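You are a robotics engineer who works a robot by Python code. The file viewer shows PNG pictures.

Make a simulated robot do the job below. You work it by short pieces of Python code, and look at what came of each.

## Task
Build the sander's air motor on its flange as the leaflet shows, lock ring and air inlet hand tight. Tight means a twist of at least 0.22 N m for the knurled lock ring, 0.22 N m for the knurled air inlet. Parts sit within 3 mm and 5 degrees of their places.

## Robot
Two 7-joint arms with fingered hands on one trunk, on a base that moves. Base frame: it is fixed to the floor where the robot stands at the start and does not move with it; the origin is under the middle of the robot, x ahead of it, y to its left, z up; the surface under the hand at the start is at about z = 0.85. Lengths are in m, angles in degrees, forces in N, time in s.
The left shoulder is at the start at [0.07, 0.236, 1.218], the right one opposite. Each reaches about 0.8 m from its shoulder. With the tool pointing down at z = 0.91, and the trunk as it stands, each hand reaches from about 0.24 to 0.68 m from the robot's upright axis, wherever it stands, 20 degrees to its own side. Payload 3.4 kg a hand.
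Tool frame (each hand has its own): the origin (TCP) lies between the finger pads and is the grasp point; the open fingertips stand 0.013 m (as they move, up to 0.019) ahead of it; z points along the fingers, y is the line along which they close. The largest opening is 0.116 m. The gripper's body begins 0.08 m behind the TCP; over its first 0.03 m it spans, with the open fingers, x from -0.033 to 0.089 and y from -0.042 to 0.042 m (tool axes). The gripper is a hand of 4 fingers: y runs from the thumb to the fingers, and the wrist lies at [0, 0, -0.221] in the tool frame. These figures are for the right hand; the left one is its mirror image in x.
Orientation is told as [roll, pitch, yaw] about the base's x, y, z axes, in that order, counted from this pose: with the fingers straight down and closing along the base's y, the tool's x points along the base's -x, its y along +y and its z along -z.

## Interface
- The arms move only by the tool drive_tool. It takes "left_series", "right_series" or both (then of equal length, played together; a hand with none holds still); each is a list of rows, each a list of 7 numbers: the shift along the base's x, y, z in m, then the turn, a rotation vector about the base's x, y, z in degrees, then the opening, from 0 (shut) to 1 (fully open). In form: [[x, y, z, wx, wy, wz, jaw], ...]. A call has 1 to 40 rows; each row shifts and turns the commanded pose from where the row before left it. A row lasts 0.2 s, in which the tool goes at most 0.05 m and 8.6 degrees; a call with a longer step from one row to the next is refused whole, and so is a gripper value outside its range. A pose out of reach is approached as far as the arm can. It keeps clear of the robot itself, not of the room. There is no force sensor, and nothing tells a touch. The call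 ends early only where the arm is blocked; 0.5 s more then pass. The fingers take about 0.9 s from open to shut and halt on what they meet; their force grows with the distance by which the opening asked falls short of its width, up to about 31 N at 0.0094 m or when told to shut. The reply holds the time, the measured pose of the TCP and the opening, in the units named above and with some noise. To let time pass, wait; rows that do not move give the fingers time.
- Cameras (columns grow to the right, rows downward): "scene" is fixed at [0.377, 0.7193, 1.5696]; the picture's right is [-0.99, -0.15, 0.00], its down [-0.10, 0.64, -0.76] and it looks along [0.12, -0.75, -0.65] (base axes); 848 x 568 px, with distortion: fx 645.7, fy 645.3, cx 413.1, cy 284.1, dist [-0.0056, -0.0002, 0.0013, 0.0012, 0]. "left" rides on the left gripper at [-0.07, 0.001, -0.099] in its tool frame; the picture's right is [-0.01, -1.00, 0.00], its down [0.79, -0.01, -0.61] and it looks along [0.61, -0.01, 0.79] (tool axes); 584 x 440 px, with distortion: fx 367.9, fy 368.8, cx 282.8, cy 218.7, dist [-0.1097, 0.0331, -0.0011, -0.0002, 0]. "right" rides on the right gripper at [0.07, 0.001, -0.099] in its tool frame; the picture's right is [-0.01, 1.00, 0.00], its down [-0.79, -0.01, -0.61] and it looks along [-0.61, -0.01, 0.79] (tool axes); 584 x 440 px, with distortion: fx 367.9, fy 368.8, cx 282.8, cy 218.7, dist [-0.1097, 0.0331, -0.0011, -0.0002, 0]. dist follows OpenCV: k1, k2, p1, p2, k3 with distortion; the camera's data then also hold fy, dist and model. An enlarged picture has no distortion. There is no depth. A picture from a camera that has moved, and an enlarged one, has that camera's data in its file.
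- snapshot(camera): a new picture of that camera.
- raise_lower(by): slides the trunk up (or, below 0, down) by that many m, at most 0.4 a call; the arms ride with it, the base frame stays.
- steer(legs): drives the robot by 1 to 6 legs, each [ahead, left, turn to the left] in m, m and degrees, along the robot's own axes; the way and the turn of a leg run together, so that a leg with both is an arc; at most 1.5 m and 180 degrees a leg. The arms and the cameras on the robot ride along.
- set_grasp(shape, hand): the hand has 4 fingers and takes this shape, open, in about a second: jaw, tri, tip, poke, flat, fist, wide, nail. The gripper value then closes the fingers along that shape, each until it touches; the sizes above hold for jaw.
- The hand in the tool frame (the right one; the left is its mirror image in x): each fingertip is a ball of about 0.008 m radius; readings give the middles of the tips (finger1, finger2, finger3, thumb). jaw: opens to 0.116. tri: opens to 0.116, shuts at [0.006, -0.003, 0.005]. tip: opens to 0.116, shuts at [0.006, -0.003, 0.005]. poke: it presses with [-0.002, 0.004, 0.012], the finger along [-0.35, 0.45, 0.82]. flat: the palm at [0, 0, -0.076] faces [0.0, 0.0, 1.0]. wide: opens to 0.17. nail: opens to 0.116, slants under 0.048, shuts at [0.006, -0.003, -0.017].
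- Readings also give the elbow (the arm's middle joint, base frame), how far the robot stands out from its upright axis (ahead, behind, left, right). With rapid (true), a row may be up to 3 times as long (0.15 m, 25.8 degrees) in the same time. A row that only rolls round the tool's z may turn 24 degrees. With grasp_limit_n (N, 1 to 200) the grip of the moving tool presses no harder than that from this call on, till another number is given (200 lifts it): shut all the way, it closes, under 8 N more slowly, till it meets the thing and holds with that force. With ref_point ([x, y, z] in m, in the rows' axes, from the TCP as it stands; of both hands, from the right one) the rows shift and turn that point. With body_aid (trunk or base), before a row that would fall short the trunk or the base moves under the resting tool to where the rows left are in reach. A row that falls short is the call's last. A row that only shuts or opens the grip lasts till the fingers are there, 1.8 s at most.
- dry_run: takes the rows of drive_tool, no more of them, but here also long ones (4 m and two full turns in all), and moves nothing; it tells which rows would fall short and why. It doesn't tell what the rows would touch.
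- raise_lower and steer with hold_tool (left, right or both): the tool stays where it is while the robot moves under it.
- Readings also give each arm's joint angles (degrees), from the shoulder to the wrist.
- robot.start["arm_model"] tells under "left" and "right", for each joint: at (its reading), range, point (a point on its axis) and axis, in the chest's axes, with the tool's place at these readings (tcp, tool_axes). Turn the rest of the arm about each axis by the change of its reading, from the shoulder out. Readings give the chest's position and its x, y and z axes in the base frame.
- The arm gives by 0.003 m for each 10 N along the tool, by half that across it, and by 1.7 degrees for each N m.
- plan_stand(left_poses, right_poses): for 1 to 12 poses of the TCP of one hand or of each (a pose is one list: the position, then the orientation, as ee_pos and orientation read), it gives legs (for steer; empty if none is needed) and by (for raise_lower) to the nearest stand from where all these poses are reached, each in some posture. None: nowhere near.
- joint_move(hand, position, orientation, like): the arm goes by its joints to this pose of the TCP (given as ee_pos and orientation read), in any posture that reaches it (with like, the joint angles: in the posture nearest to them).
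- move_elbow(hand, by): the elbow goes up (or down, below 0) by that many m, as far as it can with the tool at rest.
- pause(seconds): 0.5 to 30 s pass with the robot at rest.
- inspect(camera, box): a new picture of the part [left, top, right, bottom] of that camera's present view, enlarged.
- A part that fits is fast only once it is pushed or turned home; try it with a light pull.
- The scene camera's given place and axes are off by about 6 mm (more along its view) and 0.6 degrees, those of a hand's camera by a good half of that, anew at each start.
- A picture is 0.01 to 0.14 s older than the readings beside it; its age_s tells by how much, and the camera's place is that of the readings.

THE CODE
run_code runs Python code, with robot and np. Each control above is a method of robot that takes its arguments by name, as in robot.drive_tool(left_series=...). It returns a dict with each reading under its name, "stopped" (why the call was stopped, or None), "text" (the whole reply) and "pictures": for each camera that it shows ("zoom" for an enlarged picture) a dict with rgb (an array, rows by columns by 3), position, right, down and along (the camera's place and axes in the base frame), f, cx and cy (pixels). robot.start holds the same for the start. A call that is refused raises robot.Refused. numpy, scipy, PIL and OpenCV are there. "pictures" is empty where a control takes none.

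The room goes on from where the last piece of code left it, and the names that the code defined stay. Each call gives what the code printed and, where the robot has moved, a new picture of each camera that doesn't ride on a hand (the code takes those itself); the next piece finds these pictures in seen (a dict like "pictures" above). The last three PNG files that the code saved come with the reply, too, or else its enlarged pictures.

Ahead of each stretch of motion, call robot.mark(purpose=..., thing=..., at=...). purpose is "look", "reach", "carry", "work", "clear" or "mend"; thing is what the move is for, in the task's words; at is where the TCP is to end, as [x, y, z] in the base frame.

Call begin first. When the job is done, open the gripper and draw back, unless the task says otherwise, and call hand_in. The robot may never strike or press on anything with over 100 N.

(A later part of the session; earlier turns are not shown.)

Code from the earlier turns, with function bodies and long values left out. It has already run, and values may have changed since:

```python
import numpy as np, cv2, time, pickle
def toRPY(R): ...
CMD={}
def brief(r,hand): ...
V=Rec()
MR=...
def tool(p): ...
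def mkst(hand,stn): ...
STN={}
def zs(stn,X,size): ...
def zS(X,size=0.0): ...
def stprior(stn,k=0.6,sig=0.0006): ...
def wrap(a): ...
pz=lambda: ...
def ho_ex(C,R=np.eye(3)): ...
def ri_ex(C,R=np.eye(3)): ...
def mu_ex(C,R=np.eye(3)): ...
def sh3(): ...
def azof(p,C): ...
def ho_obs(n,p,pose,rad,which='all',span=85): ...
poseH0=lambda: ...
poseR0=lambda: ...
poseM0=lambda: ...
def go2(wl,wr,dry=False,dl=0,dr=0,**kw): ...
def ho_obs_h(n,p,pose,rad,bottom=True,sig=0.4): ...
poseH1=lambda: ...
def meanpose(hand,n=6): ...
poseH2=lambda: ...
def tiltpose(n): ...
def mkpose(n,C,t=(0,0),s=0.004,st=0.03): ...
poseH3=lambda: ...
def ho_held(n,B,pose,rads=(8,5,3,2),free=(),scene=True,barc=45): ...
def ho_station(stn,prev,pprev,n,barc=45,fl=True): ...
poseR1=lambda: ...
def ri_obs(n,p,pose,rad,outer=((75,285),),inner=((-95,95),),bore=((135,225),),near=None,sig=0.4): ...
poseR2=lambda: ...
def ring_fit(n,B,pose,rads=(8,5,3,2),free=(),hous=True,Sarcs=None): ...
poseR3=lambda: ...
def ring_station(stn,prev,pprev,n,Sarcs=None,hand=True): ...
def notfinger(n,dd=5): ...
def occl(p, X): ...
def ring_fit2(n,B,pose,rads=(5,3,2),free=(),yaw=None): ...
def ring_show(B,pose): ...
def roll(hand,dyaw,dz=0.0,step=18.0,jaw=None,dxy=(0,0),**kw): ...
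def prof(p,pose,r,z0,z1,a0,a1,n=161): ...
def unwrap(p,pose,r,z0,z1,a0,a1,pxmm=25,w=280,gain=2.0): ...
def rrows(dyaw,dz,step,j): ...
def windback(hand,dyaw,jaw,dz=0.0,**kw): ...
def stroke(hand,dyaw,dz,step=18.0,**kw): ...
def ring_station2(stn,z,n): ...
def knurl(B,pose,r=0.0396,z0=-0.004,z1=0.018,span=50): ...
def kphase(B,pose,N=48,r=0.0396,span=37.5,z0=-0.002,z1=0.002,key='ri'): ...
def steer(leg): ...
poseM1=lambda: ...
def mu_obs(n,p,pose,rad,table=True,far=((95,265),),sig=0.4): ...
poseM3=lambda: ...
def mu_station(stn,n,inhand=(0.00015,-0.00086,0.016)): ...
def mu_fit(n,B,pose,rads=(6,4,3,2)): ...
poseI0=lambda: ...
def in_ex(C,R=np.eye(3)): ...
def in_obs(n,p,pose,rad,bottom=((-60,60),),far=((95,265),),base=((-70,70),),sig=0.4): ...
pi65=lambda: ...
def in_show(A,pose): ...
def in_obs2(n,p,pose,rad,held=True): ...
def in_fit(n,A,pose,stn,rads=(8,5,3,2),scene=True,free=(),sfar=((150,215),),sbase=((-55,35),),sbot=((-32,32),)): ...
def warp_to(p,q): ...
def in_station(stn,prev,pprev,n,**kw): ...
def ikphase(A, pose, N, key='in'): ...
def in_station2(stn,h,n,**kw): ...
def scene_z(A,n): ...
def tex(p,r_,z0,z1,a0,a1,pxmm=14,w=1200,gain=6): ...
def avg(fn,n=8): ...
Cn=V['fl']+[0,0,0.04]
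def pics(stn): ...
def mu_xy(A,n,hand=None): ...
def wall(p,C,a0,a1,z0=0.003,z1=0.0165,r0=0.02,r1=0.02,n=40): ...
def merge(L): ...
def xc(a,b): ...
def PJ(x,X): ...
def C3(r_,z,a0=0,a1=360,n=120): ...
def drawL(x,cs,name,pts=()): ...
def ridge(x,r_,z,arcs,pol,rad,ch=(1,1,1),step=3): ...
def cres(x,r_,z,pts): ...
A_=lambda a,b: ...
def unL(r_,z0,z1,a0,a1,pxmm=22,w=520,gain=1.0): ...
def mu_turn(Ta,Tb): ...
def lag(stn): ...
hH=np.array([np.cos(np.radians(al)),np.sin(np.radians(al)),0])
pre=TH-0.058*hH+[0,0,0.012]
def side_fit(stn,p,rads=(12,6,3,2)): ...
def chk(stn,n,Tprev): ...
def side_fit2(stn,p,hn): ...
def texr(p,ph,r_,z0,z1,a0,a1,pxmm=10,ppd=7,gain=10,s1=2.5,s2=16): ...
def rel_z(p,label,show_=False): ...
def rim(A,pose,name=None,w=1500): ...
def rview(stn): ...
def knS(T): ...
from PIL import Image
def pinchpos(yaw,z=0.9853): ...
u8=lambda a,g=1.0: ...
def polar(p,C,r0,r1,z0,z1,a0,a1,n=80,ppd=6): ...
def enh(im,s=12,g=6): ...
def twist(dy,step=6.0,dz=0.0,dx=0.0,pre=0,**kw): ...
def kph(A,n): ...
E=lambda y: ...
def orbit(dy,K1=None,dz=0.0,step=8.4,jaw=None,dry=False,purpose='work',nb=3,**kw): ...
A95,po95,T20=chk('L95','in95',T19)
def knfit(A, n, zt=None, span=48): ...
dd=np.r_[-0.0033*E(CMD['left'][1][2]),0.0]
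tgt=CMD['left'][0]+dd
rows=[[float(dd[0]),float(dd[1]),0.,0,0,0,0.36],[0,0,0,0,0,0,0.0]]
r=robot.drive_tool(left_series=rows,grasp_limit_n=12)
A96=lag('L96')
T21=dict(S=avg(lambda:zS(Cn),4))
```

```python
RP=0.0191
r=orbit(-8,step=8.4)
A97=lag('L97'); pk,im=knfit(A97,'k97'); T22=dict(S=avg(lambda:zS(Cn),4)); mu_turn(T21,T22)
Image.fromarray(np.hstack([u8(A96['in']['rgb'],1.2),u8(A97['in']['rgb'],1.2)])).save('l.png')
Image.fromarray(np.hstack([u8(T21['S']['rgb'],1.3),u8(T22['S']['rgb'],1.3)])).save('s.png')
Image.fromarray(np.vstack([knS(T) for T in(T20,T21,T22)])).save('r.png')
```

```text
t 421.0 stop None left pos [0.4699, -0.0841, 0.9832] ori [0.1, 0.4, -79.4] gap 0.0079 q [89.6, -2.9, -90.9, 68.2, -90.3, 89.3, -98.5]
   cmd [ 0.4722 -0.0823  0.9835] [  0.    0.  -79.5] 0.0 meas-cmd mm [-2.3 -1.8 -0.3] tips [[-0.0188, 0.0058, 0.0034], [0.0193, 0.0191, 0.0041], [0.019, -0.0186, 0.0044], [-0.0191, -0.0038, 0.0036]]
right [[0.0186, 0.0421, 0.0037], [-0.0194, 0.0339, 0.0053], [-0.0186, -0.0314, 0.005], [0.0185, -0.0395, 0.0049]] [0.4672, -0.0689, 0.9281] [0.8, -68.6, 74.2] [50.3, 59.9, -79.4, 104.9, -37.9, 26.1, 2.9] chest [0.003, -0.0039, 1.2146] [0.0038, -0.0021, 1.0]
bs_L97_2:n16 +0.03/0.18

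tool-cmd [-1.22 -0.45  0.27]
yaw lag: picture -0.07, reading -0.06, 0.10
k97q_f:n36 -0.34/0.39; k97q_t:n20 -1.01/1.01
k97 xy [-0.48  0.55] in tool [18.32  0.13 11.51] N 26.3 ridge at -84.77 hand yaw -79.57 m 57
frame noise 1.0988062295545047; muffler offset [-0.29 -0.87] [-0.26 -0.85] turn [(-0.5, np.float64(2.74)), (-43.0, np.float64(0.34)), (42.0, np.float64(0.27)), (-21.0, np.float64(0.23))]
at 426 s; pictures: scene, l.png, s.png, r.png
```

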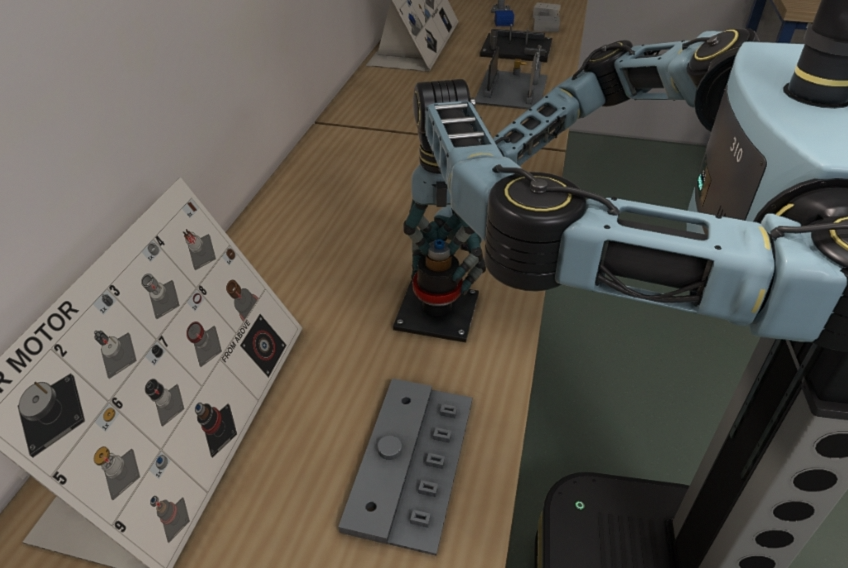

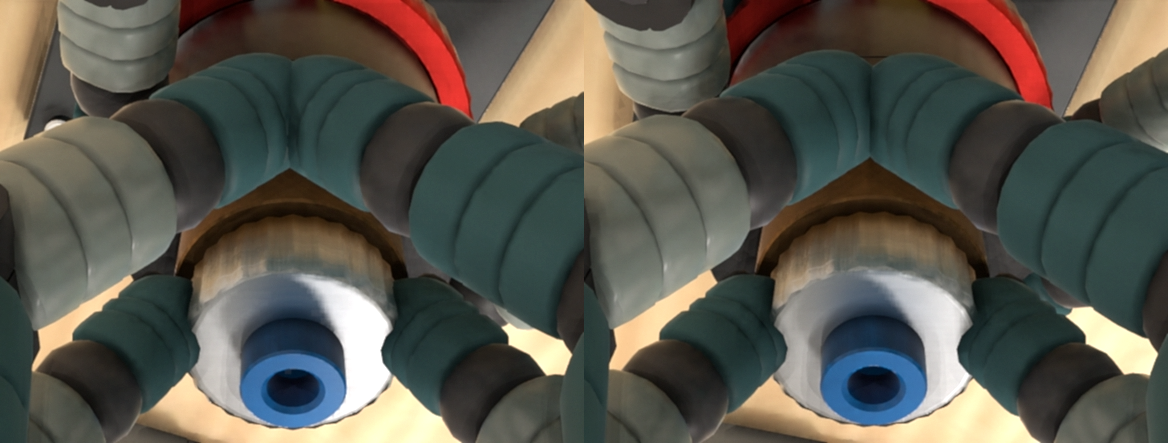

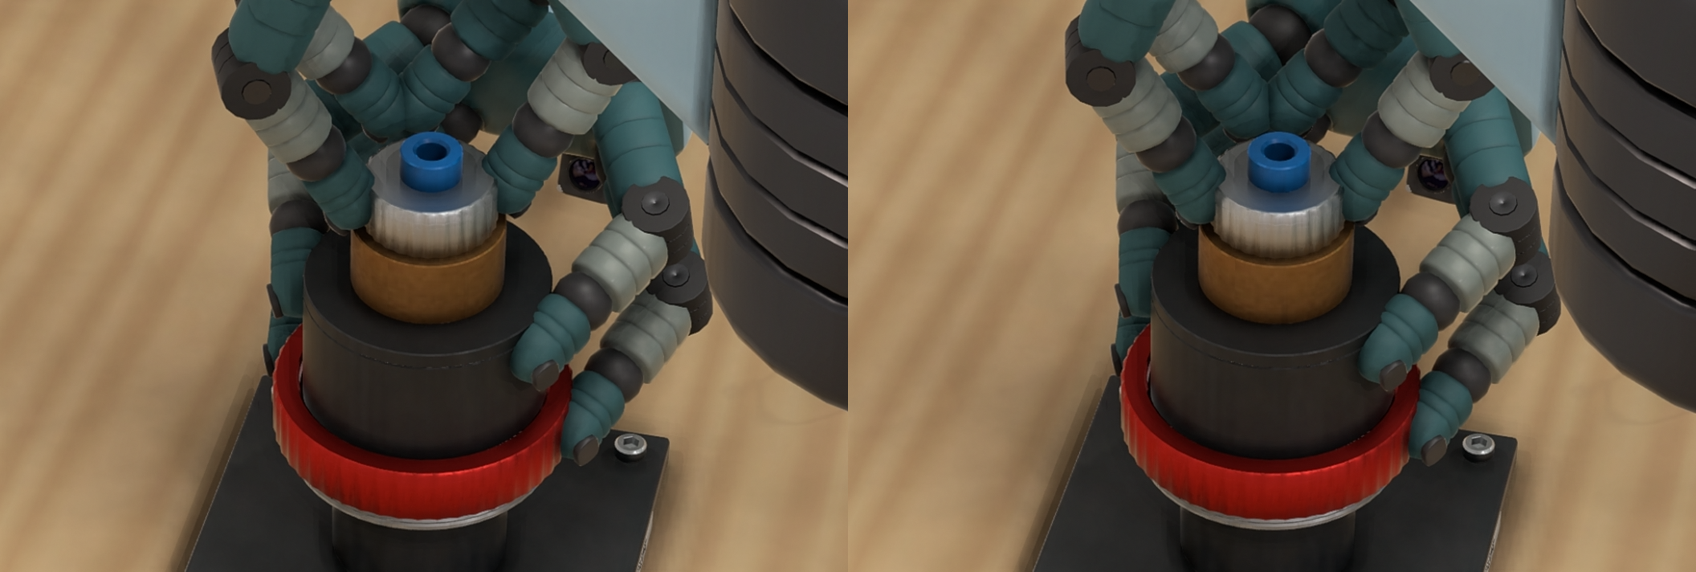

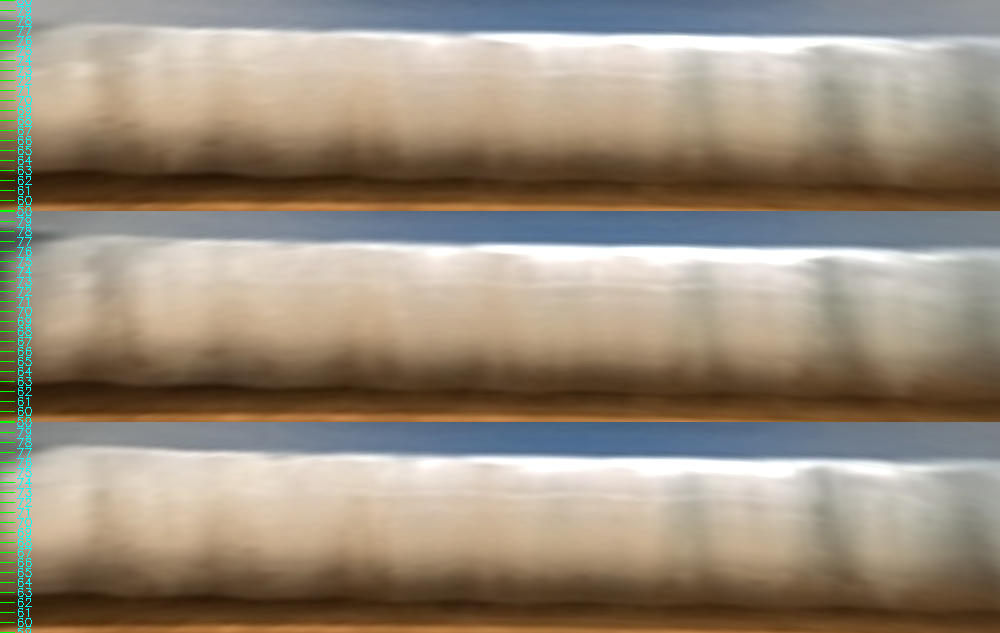

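```python
def yawnow(h='left'):
    p_=robot.snapshot(camera=h)['pictures'][h]; R_=np.c_[p_['right'],p_['down'],p_['along']]; Rt=R_@MR[h].T
    return np.round([wrap(a) for a in toRPY(Rt)-CMD[h][1]],3), np.round((np.array(p_['position'])-Rt@np.array([-0.07 if h=='left' else 0.07,0.001,-0.099])-CMD[h][0])*1e3,2)
for i in range(3): print(yawnow())
A98=lag('L98'); pk,im=knfit(A98,'k98')
Image.fromarray(np.hstack([u8(A97['in']['rgb'],1.2),u8(A98['in']['rgb'],1.2)])).save('l.png')
```

```text
(array([-0.046,  0.404, -0.073]), array([-2.17, -1.58,  0.2 ]))
(array([-0.048,  0.404, -0.075]), array([-2.17, -1.68,  0.2 ]))
(array([-0.048,  0.404, -0.075]), array([-2.17, -1.68,  0.2 ]))
bs_L98_2:n16 +0.02/0.20

tool-cmd [-1.26 -0.45  0.29]
yaw lag: picture -0.08, reading -0.08, 0.10
k98q_f:n36 -0.44/0.51; k98q_t:n20 -1.04/1.04
k98 xy [-0.42  0.46] in tool [18.31  0.18 11.51] N 26.2 ridge at -84.99 hand yaw -79.58 m 57
at 432 s; pictures: l.png
```

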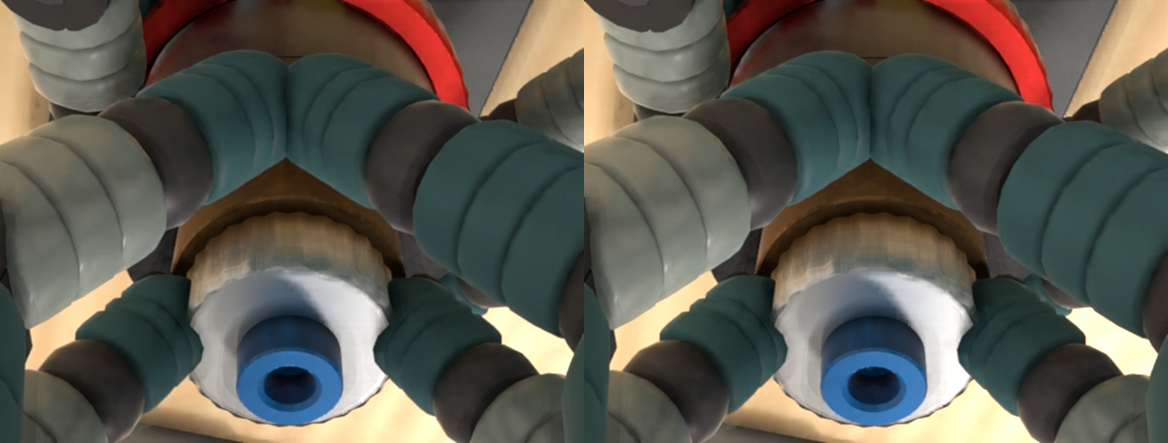

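```python
robot.mark(purpose='work',thing='air inlet',at=[float(x) for x in CMD['left'][0]])
r=robot.drive_tool(left_series=[[0,0,0,0,0,0,0.0]],grasp_limit_n=200); brief(r,'left'); print(yawnow())
K=CMD['left'][0][:2]-RP*E(CMD['left'][1][2])+0.0006*E(CMD['left'][1][2])
r=orbit(-17,K1=K,step=8.5,nb=2)
for i in range(3): print(yawnow())
A99=lag('L99'); pk,im=knfit(A99,'k99'); T23=dict(S=avg(lambda:zS(Cn),4)); mu_turn(T22,T23)
Image.fromarray(np.hstack([u8(A98['in']['rgb'],1.2),u8(A99['in']['rgb'],1.2)])).save('l.png')
Image.fromarray(np.hstack([u8(T22['S']['rgb'],1.3),u8(T23['S']['rgb'],1.3)])).save('s.png')
Image.fromarray(np.vstack([knS(T) for T in(T21,T22,T23)])).save('r.png')
```

```text
t 432.8 stop None left pos [0.4709, -0.0841, 0.9847] ori [0.0, 0.6, -79.8] gap 0.0088 q [89.7, -3.0, -90.8, 68.1, -90.2, 89.4, -98.8]
   cmd [ 0.4722 -0.0823  0.9835] [  0.    0.  -79.5] 0.0 meas-cmd mm [-1.3 -1.8  1.2] tips [[-0.0198, 0.0046, 0.0046], [0.0184, 0.0186, 0.003], [0.0195, -0.0179, 0.004], [-0.0189, -0.0005, 0.0012]]
(array([-0.053,  0.518, -0.275]), array([-1.98, -1.63,  1.34]))
t 434.8 stop None left pos [0.4656, -0.0848, 0.9837] ori [0.0, 0.3, -96.2] gap 0.0088 q [89.7, -2.4, -90.8, 70.0, -90.2, 89.3, -114.0]
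   cmd [ 0.4667 -0.0831  0.9835] [  0.    0.  -96.5] 0.0 meas-cmd mm [-1.1 -1.7  0.2] tips [[-0.0192, 0.006, 0.0039], [0.0189, 0.0187, 0.002], [0.0195, -0.0179, 0.004], [-0.019, 0.0006, 0.0004]]
right [[0.0186, 0.0421, 0.0037], [-0.0194, 0.0339, 0.0053], [-0.019, -0.0317, 0.005], [0.0185, -0.0395, 0.0049]] [0.4673, -0.0688, 0.9282] [0.7, -68.6, 73.9] [50.3, 60.0, -79.5, 105.1, -38.0, 25.6, 3.1] chest [0.0029, -0.0036, 1.2146] [0.0038, -0.0018, 1.0]
(array([-0.186,  0.211,  0.293]), array([-2.89,  0.27,  0.86]))
(array([-0.185,  0.211,  0.305]), array([-2.9 ,  0.27,  0.86]))
(array([-0.185,  0.211,  0.303]), array([-2.9 ,  0.27,  0.86]))
bs_L99_2:n5 -0.02/0.13

tool-cmd [-0.63  0.06  0.23]
yaw lag: picture 0.30, reading 0.30, 0.30
k99q_f:n36 -0.39/0.56; k99q_t:n16 -0.48/0.48
k99 xy [ 0.02 -0.9 ] in tool [17.12  0.36 11.39] N 24.1 ridge at -96.58 hand yaw -96.21 m 53
frame noise 1.2141019280049465; muffler offset [-0.26 -0.85] [ 0.   -1.05] turn [(-2.0, np.float64(2.43)), (18.0, np.float64(0.42)), (-105.0, np.float64(0.33)), (-21.0, np.float64(0.33))]
at 441 s; pictures: scene, l.png, s.png, r.png
```

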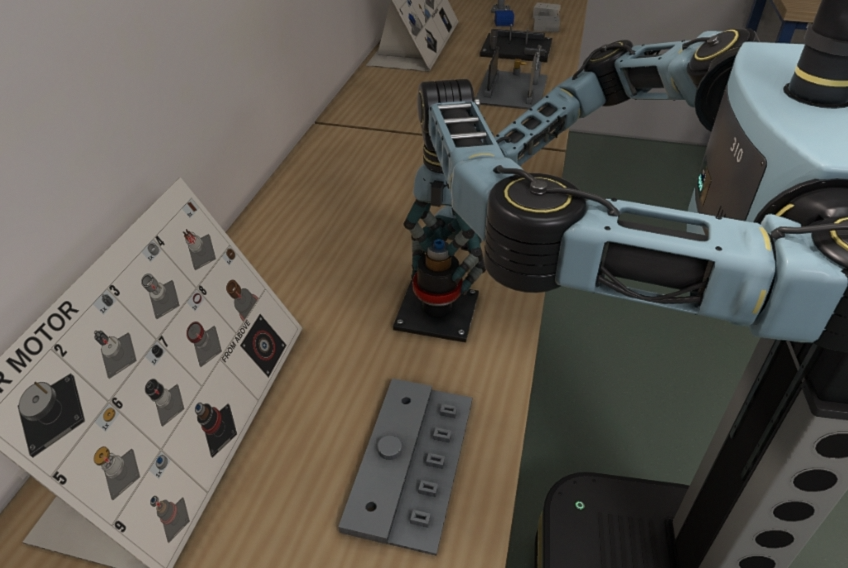

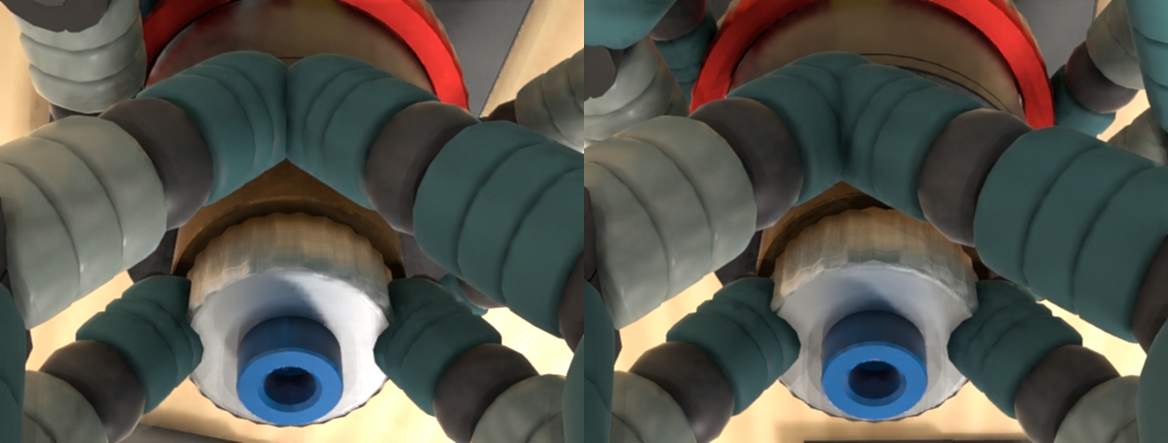

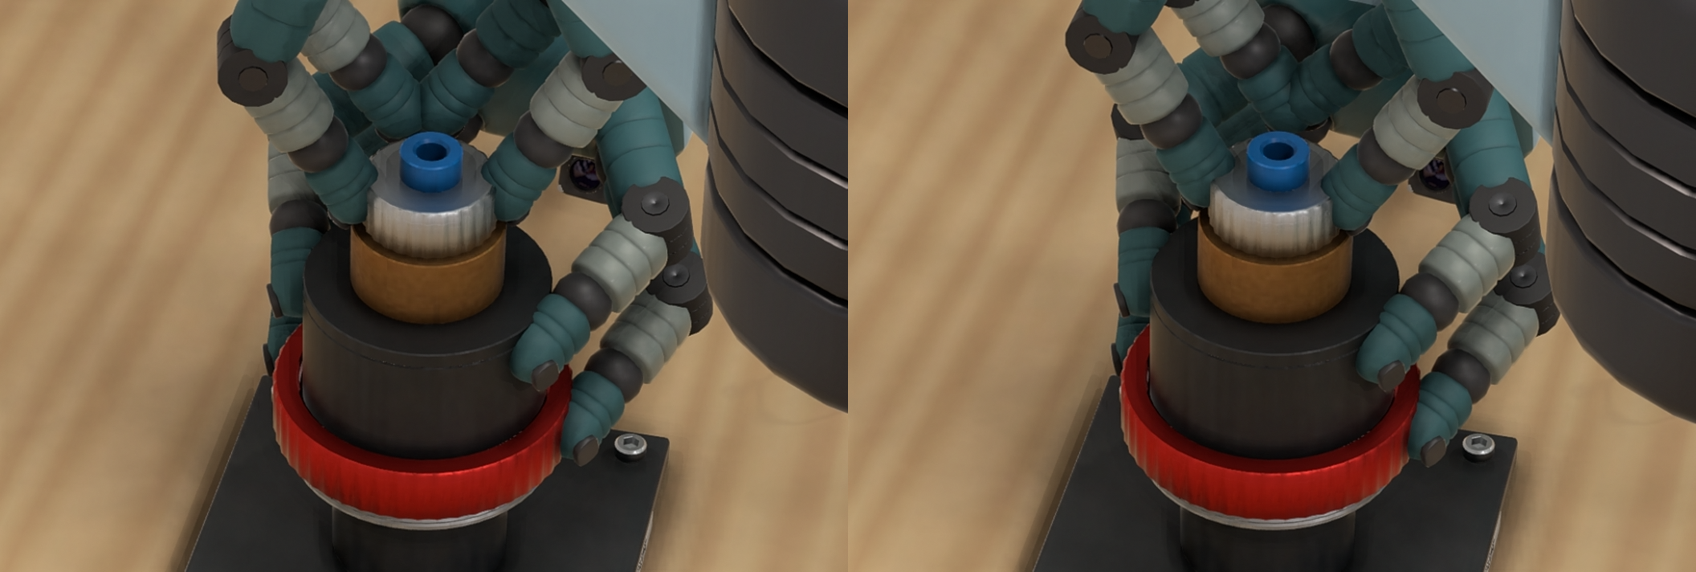

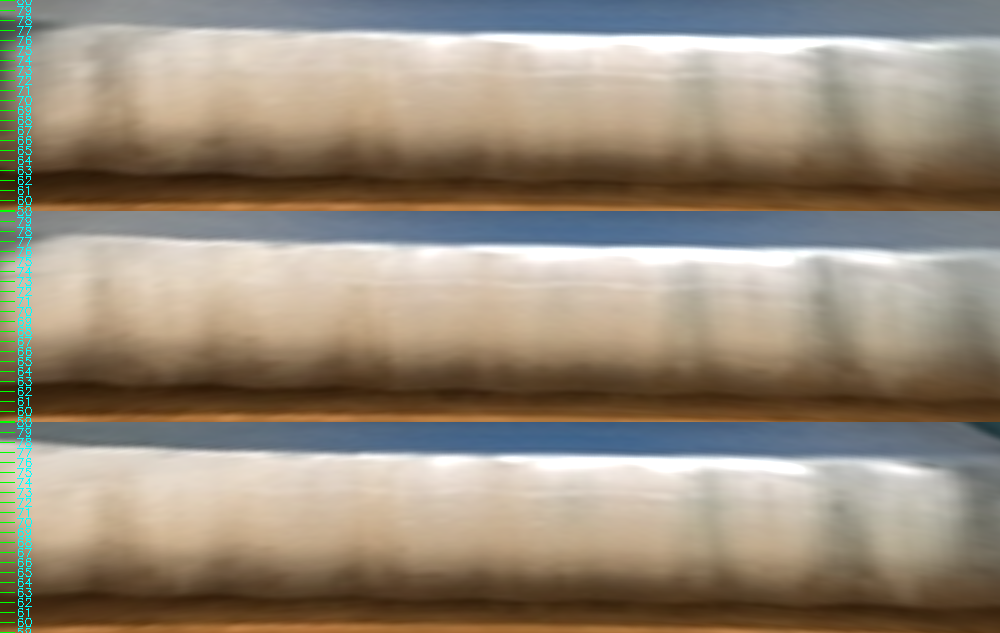

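```python
K=CMD['left'][0][:2]-RP*E(CMD['left'][1][2])+0.0010*E(CMD['left'][1][2])
r=orbit(-12,K1=K,step=8.5,nb=2)
for i in range(2): print(yawnow(),yawnow('right'))
A100=lag('L100'); pk,im=knfit(A100,'k100'); T24=dict(S=avg(lambda:zS(Cn),4)); mu_turn(T23,T24)
Image.fromarray(np.hstack([u8(A99['in']['rgb'],1.2),u8(A100['in']['rgb'],1.2)])).save('l.png')
Image.fromarray(np.hstack([u8(T23['S']['rgb'],1.3),u8(T24['S']['rgb'],1.3)])).save('s.png')
Image.fromarray(np.vstack([knS(T) for T in(T22,T23,T24)])).save('r.png')
```

```text
t 443.1 stop None left pos [0.4604, -0.0855, 0.9845] ori [-0.1, 0.1, -108.4] gap 0.0087 q [89.7, -2.2, -90.8, 71.0, -90.2, 89.2, -125.4]
   cmd [ 0.4627 -0.0832  0.9835] [   0.     0.  -108.5] 0.0 meas-cmd mm [-2.3 -2.3  1. ] tips [[-0.0192, 0.006, 0.0039], [0.0189, 0.0187, 0.002], [0.0195, -0.0179, 0.004], [-0.0192, 0.0042, -0.0027]]
right [[0.0186, 0.0421, 0.0037], [-0.0192, 0.0349, 0.0042], [-0.019, -0.0317, 0.005], [0.0185, -0.0395, 0.0049]] [0.467, -0.069, 0.9278] [0.5, -68.7, 74.2] [50.3, 59.9, -79.5, 104.9, -38.0, 25.9, 3.0] chest [0.0036, -0.0036, 1.2138] [0.0033, -0.0023, 1.0]
(array([-0.044,  0.165, -0.059]), array([-2.72, -0.83,  1.7 ])) (array([ 0.574,  0.236, -0.827]), array([ 0.64, -0.82,  1.51]))
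(array([-0.045,  0.165, -0.081]), array([-2.7 , -0.73,  1.7 ])) (array([ 0.557,  0.24 , -0.812]), array([ 0.64, -0.82,  1.5 ]))
Traceback (most recent call last):
  File "code212", line 4, in <module>
    A100=lag('L100'); pk,im=knfit(A100,'k100'); T24=dict(S=avg(lambda:zS(Cn),4)); mu_turn(T23,T24)
  File "code170", line 3, in lag
    b,A=base_station('left',stn,fl=False); X,Rt=tool(A['fl']); A['in']=zs(stn,X+Rt@[0,0,0.006],0.085)
        ~~~~~~~~~~~~^^^^^^^^^^^^^^^^^^^^^
  File "code95", line 19, in base_station
    solve(free=['st_'+stn])
    ~~~~~^^^^^^^^^^^^^^^^^^
ValueError: zero-size array to reduction operation maximum which has no identity
at 446 s; pictures: scene, 1130_zoom.png
```

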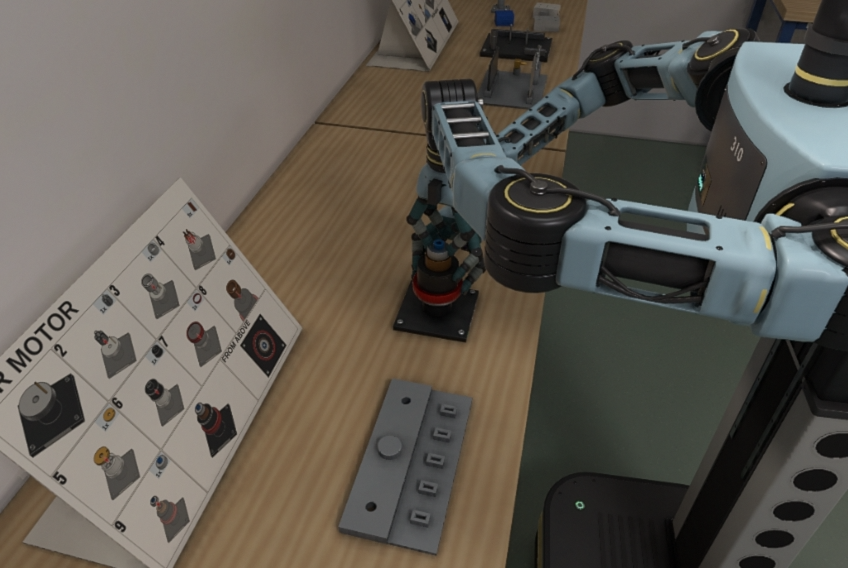

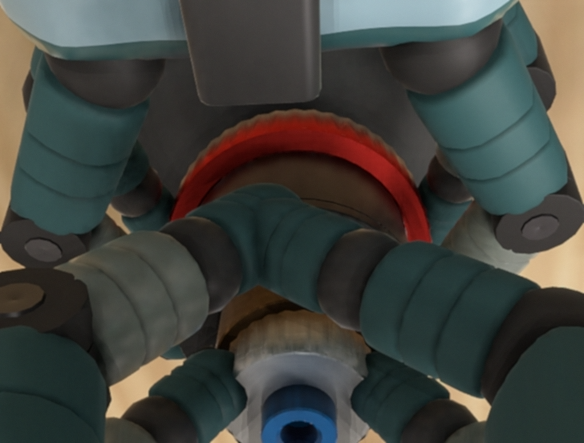

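```python
def lview(stn):
    b=mkst('left',stn); stprior(stn,0.0,0.002); V['st_'+stn][:]=0; X,Rt=tool(b); return {'in':zs(stn,X+Rt@[0,0,0.006],0.085)}
A100=lview('L101'); pk,im=knfit(A100,'k100'); T24=dict(S=avg(lambda:zS(Cn),4)); mu_turn(T23,T24); print(yawnow(),yawnow('right'))
for T,n in((T20,'T20'),(T21,'T21'),(T22,'T22'),(T23,'T23'),(T24,'T24')): _=rel_z(T['S'],n)
Image.fromarray(np.hstack([u8(A99['in']['rgb'],1.2),u8(A100['in']['rgb'],1.2)])).save('l.png')
Image.fromarray(np.hstack([u8(T23['S']['rgb'],1.3),u8(T24['S']['rgb'],1.3)])).save('s.png')
Image.fromarray(np.vstack([knS(T) for T in(T22,T23,T24)])).save('r.png')
```

```text
k100q_f:n37 -0.25/0.26; k100q_t:n20 -0.77/0.77
k100 xy [-1.62  1.6 ] in tool [21.36 -0.2  12.86] N 25.6 ridge at -111.58 hand yaw -108.59 m 59
frame noise 1.1106006501882295; muffler offset [ 0.   -1.05] [ 0.18 -0.52] turn [(-1.0, np.float64(2.49)), (18.0, np.float64(0.39)), (-20.5, np.float64(0.34)), (103.5, np.float64(0.3))]
(array([-0.048,  0.164, -0.096]), array([-2.69, -0.64,  1.7 ])) (array([ 0.545,  0.257, -0.807]), array([ 0.65, -0.82,  1.56]))
T20 housing [-0.64 -0.74] inlet x,z [-0.07 -0.5 ]  rz_e:n56 -0.03/0.11; rz_s:n20 -0.55/0.55; rz_St:n32 +0.47/0.47; rz_Sf:n26 +0.65/0.65
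T21 housing [-0.67 -0.73] inlet x,z [-0.05 -0.53]  rz_e:n56 -0.03/0.13; rz_s:n20 -0.63/0.63; rz_St:n32 +0.49/0.49; rz_Sf:n26 +0.76/0.76
T22 housing [-0.66 -0.68] inlet x,z [-0.07 -0.52]  rz_e:n56 -0.04/0.13; rz_s:n20 -0.68/0.68; rz_St:n32 +0.55/0.55; rz_Sf:n26 +0.93/0.93
T23 housing [-0.39 -0.93] inlet x,z [-0.05 -0.51]  rz_e:n56 -0.03/0.08; rz_s:n20 -0.54/0.57; rz_St:n32 +0.49/0.49; rz_Sf:n26 +0.67/0.67
T24 housing [-0.2  -0.32] inlet x,z [ 0.05 -0.58]  rz_e:n56 -0.01/0.11; rz_s:n20 -0.49/0.49; rz_St:n32 +0.49/0.49; rz_Sf:n26 +0.79/0.79
at 452 s; pictures: l.png, s.png, r.png
```

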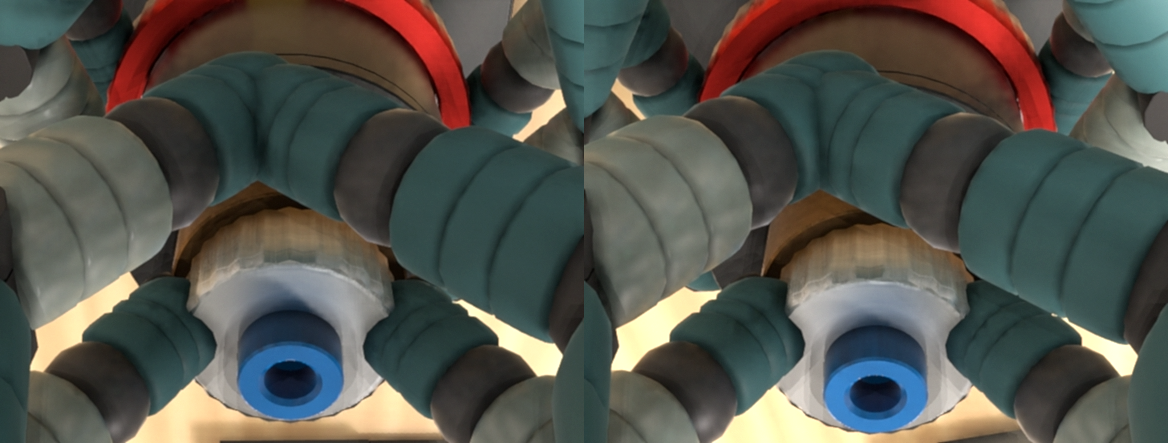

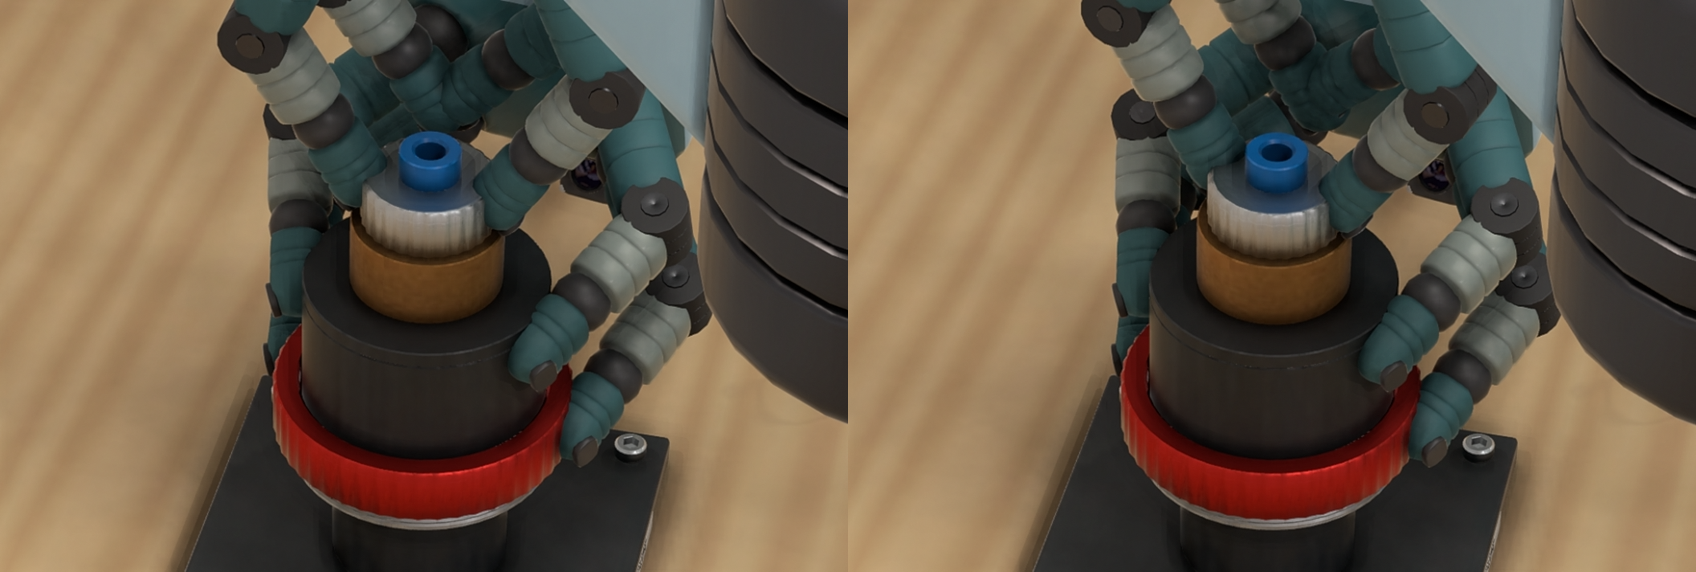

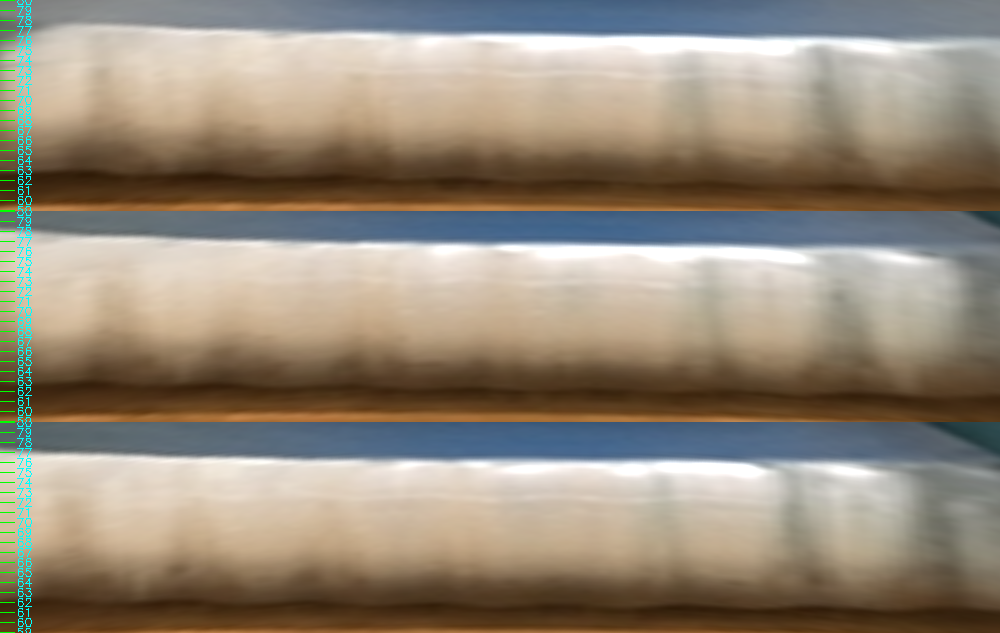

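```python
K=CMD['left'][0][:2]-RP*E(CMD['left'][1][2])-0.0005*E(CMD['left'][1][2])
orbit(-28,K1=K,step=14,nb=1,dry=True)
r=orbit(-28,K1=K,step=14,nb=1,dz=-0.0004,rapid=True)
for i in range(3): print(yawnow(),yawnow('right'))
A102=lview('L102'); pk,im=knfit(A102,'k102'); T25=dict(S=avg(lambda:zS(Cn),4)); mu_turn(T24,T25); print(yawnow()); _=rel_z(T25['S'],'T25')
Image.fromarray(np.hstack([u8(A100['in']['rgb'],1.2),u8(A102['in']['rgb'],1.2)])).save('l.png')
Image.fromarray(np.hstack([u8(T24['S']['rgb'],1.3),u8(T25['S']['rgb'],1.3)])).save('s.png')
Image.fromarray(np.vstack([knS(T) for T in(T23,T24,T25)])).save('r.png')
```

```text
every row is in reach
left fingertips at the last pose, as now bent (base frame): [[0.444, -0.098, 0.98], [0.479, -0.08, 0.981], [0.454, -0.053, 0.981], [0.442, -0.095, 0.986]]
t 455.7 stop None left pos [0.4517, -0.0803, 0.9847] ori [0.0, 0.1, -135.8] gap 0.0087 q [89.7, -0.3, -90.9, 74.8, -90.2, 89.0, -150.9]
   cmd [ 0.455  -0.0778  0.9831] [   0.     0.  -136.5] 0.0 meas-cmd mm [-3.3 -2.5  1.6] tips [[-0.0191, 0.0076, 0.0039], [0.0189, 0.0187, 0.002], [0.0195, -0.0179, 0.004], [-0.0192, 0.0042, -0.0027]]
right [[0.0186, 0.0421, 0.0037], [-0.0195, 0.035, 0.0049], [-0.0187, -0.0333, 0.0045], [0.0185, -0.0395, 0.0049]] [0.4667, -0.0684, 0.9287] [0.7, -68.6, 73.6] [50.7, 59.9, -79.9, 105.1, -38.4, 25.2, 3.7] chest [0.0036, -0.0024, 1.2145] [0.0027, -0.0022, 1.0]
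(array([-0.156,  0.225,  0.663]), array([-3.83, -2.08,  2.07])) (array([ 0.542,  0.426, -1.242]), array([ 1.14,  0.52, -0.18]))
(array([-0.161,  0.228,  0.671]), array([-3.84, -2.07,  2.08])) (array([ 0.542,  0.426, -1.242]), array([ 1.14,  0.52, -0.18]))
(array([-0.163,  0.228,  0.668]), array([-3.84, -2.07,  2.08])) (array([ 0.527,  0.431, -1.235]), array([ 1.15,  0.62, -0.19]))
k102q_f:n37 -0.29/0.41; k102q_t:n20 -0.88/0.88
k102 xy [-1.79  0.42] in tool [21.43 -0.24 12.87] N 26.2 ridge at -133.08 hand yaw -135.84 m 57
frame noise 1.1073993847114179; muffler offset [ 0.18 -0.52] [ 0.28 -0.78] turn [(-14.0, np.float64(2.18)), (-32.0, np.float64(0.26)), (-56.5, np.float64(0.25)), (86.5, np.float64(0.24))]
(array([-0.162,  0.233,  0.637]), array([-3.8 , -2.09,  2.08]))
T25 housing [-0.15 -0.6 ] inlet x,z [ 0.06 -0.52]  rz_e:n56 -0.04/0.13; rz_s:n20 -0.53/0.53; rz_St:n32 +0.44/0.44; rz_Sf:n26 +0.63/0.63
at 463 s; pictures: scene, l.png, s.png, r.png
```

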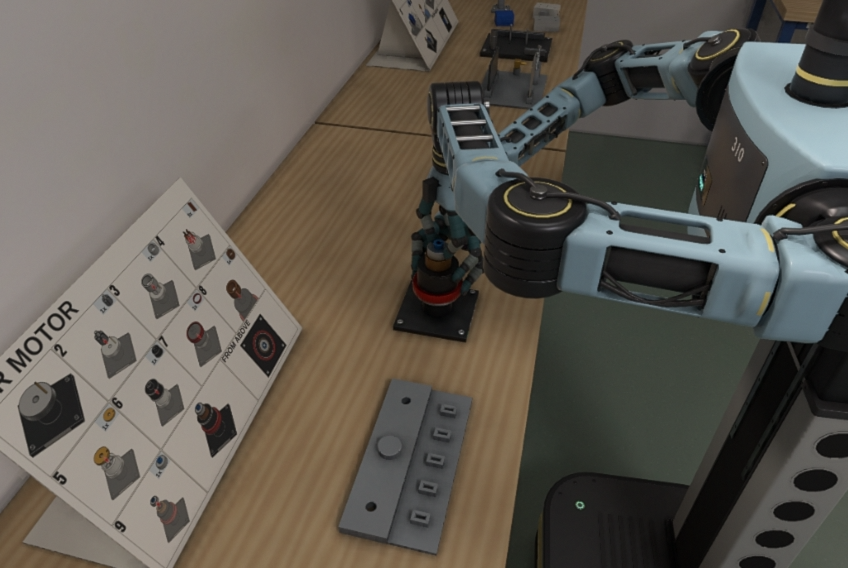

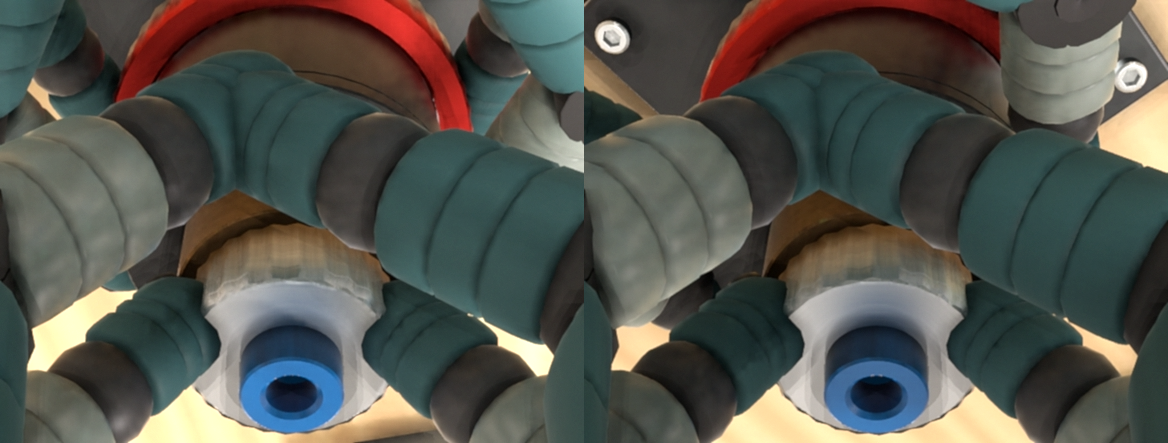

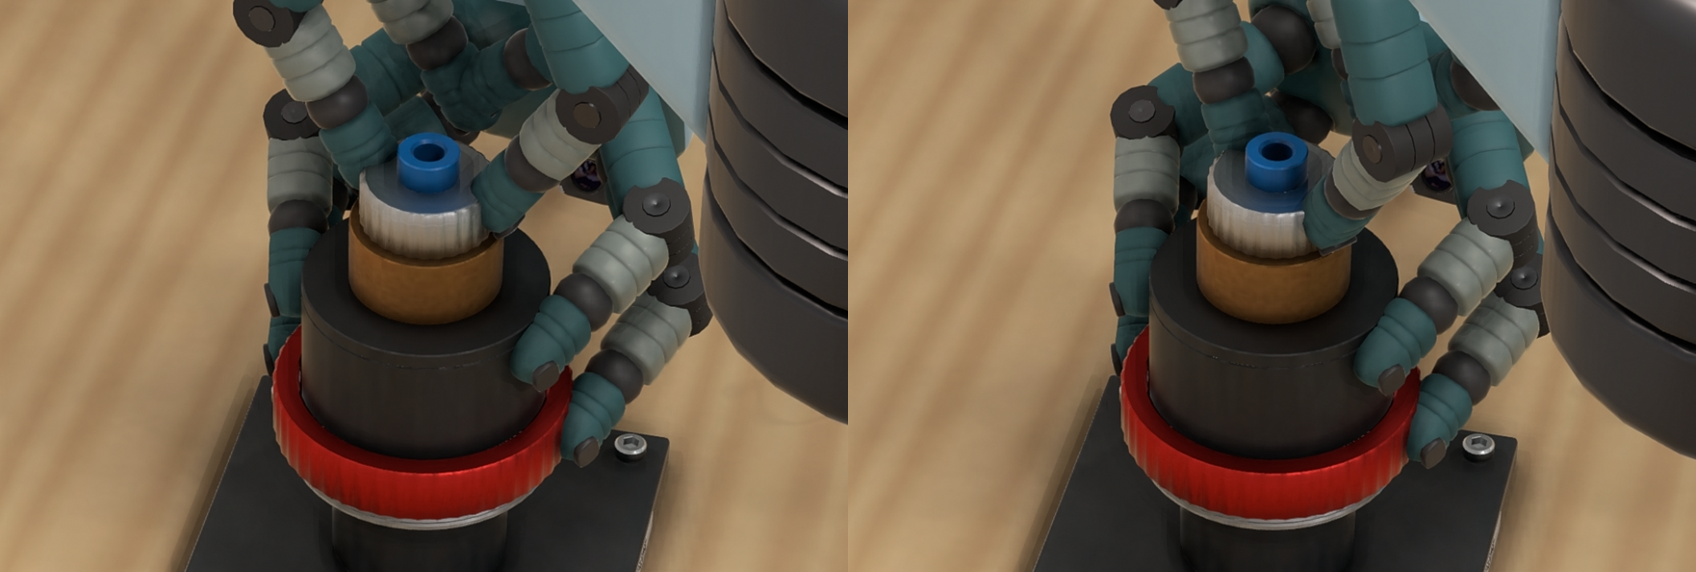

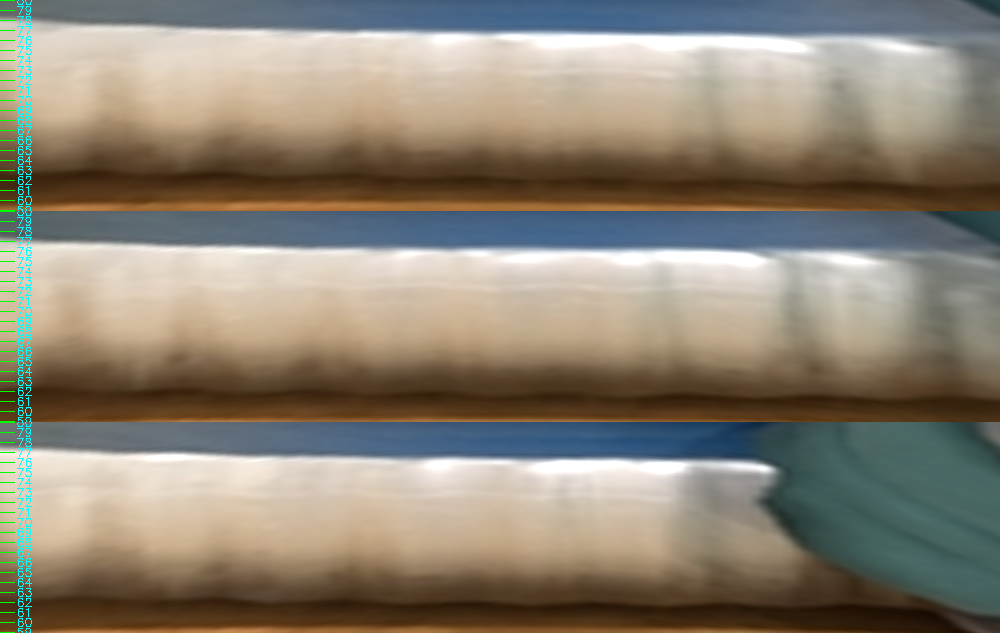

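```python
before=yawnow()
robot.mark(purpose='clear',thing='air inlet',at=[float(x) for x in CMD['left'][0]])
r=robot.drive_tool(left_series=[[0,0,0,0,0,0,0.38]]); CMD['left'][2]=0.38; brief(r,'left')
print('held',before,'free',yawnow(),'right',yawnow('right'))
A103=lview('L103'); pk,im=knfit(A103,'k103'); T26=dict(S=avg(lambda:zS(Cn),4)); mu_turn(T25,T26)
Image.fromarray(u8(T26['S']['rgb'],1.3)).save('s.png')
print(pre, hH)
```

```text
t 466.6 stop None left pos [0.4527, -0.0791, 0.9847] ori [-0.2, 0.1, -136.8] gap 0.0439 q [89.7, -0.3, -91.0, 74.7, -90.2, 89.1, -151.9]
   cmd [ 0.455  -0.0778  0.9831] [   0.     0.  -136.5] 0.38 meas-cmd mm [-2.3 -1.3  1.6] tips [[-0.0196, 0.0291, 0.0053], [0.0191, 0.0307, 0.004], [0.0195, -0.0306, 0.0041], [-0.0187, -0.0295, 0.005]]
held (array([-0.157,  0.233,  0.614]), array([-3.78, -2.11,  2.08])) free (array([-0.143,  0.142, -0.18 ]), array([-1.18, -0.03,  0.78])) right (array([ 0.372,  0.528, -0.696]), array([0.36, 0.8 , 0.51]))
k103q_f:n37 -0.48/0.50; k103q_t:n20 -1.02/1.02
k103 xy [-1.19  0.43] in tool [18.58 -0.48 11.52] N 26.1 ridge at -130.68 hand yaw -136.68 m 55
frame noise 1.0817630800727054; muffler offset [ 0.28 -0.78] [-0.05 -1.06] turn [(2.0, np.float64(1.85)), (-98.0, np.float64(0.28)), (78.5, np.float64(0.25)), (70.0, np.float64(0.25))]
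[ 0.45   -0.1317  0.9414] [0.2588 0.9659 0.    ]
at 467 s; pictures: scene, s.png
```

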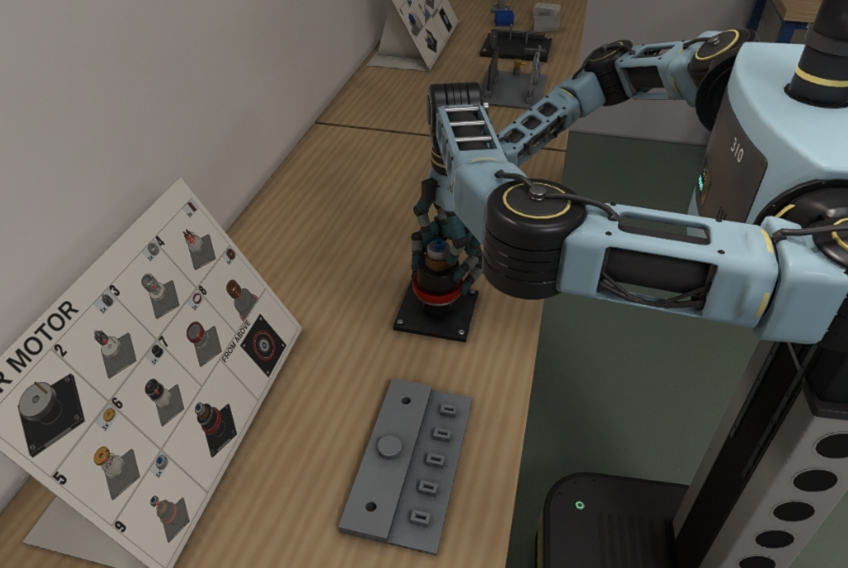

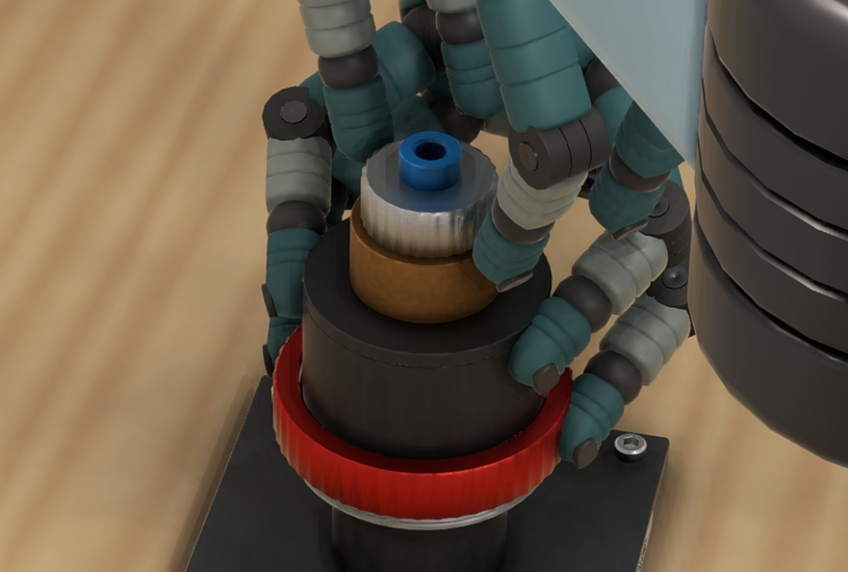

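```python
PL=CMD['left'][0]; PR=CMD['right'][0]
ptsL=[PL+[0,0,0.012],PL+[0,0,0.036],PL+[-0.004,0.010,0.058],PL+[-0.018,0.038,0.070],PL+[-0.037,0.073,0.075],PL+[-0.056,0.108,0.077],PL+[-0.074,0.141,0.077],PL+[-0.087,0.165,0.077],PL+[-0.093,0.176,0.077],PL+[-0.095,0.179,0.077]]
jL=[0.38,0.38,0.5,0.7,0.9,1,1,1,1,1]
b=lambda s,z:PR-s*np.array(hH)+[0,0,z]
ptsR=[PR,PR,PR,b(0.010,0.002),b(0.034,0.0065),b(0.066,0.0126),b(0.100,0.027),b(0.130,0.043),b(0.150,0.053),b(0.157,0.056)]
jR=[0.9,0.9,0.9,0.9,0.9,0.9,1,1,1,1]
mk=lambda P0,pts,js:[[float(x) for x in (q-p0)]+[0.,0.,0.,float(j)] for p0,q,j in zip([P0]+pts[:-1],pts,js)]
rl=mk(PL,ptsL,jL); rr=mk(PR,ptsR,jR)
t=robot.dry_run(left_series=rl,right_series=rr)['text']; print(t[:400])
if 'short' not in t:
    robot.mark(purpose='clear',thing='air motor',at=[float(x) for x in ptsR[-1]])
    r=robot.drive_tool(left_series=rl,right_series=rr)
    CMD['left'][0]=ptsL[-1]; CMD['right'][0]=ptsR[-1]; CMD['left'][2]=CMD['right'][2]=1.0; brief(r,'left'); brief(r,'right')
    T27=dict(S=avg(lambda:zS(Cn),6)); mu_turn(T26,T27); _=rel_z(T27['S'],'T27')
    Image.fromarray(u8(T27['S']['rgb'],1.4)).save('s.png')
    p=robot.snapshot(camera='right')['pictures']['right']; Image.fromarray(u8(p['rgb'][::-1,::-1],1.3)).save('r.png')
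```

```text
every row is in reach
left fingertips at the last pose, as now bent (base frame): [[0.364, 0.065, 1.056], [0.393, 0.09, 1.057], [0.351, 0.135, 1.057], [0.324, 0.108, 1.056]]
right fingertips at the last pose, as now bent (base frame): [[0.385, -0.21, 0.966], [0.395, -0.199, 1.001], [0.461, -0.217, 1.001], [0.463, -0.232, 0.967]]
t 469.7 stop None left pos [0.3584, 0.1003, 1.0594] ori [-0.2, 0.1, -136.8] gap 0.1152 q [94.3, 40.9, -81.1, 123.4, -80.9, 98.1, -143.6]
   cmd [0.36   0.1012 1.0601] [   0.     0.  -136.5] 1.0 meas-cmd mm [-1.6 -0.9 -0.7] tips [[-0.0192, 0.0656, 0.005], [0.0192, 0.0655, 0.0047], [0.0188, -0.0653, 0.0051], [-0.0192, -0.0657, 0.0046]]
t 469.7 stop None right pos [0.4269, -0.2189, 0.9851] ori [0.8, -69.0, 74.3] gap 0.1151 q [41.9, 86.5, -67.5, 109.2, -19.2, 46.4, -12.2]
   cmd [ 0.4277 -0.2199  0.9848] [  0. -69.  75.] 1.0 meas-cmd mm [-0.8  1.   0.3] tips [[0.0186, 0.0657, 0.0048], [-0.019, 0.0662, 0.0048], [-0.0185, -0.0661, 0.0048], [0.0188, -0.066, 0.0044]]
frame noise 1.082666307088606; muffler offset [-0.05 -1.06] [-0.13 -0.68] turn [(0.0, np.float64(1.87)), (-20.0, np.float64(0.39)), (42.0, np.float64(0.24)), (66.0, np.float64(0.24))]
T27 housing [-0.59 -0.49] inlet x,z [ 0.03 -0.61]  rz_e:n56 -0.02/0.11; rz_s:n20 -0.23/0.23; rz_St:n32 +0.32/0.32; rz_Sf:n26 +0.52/0.52
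at 470 s; pictures: scene, s.png, r.png
```

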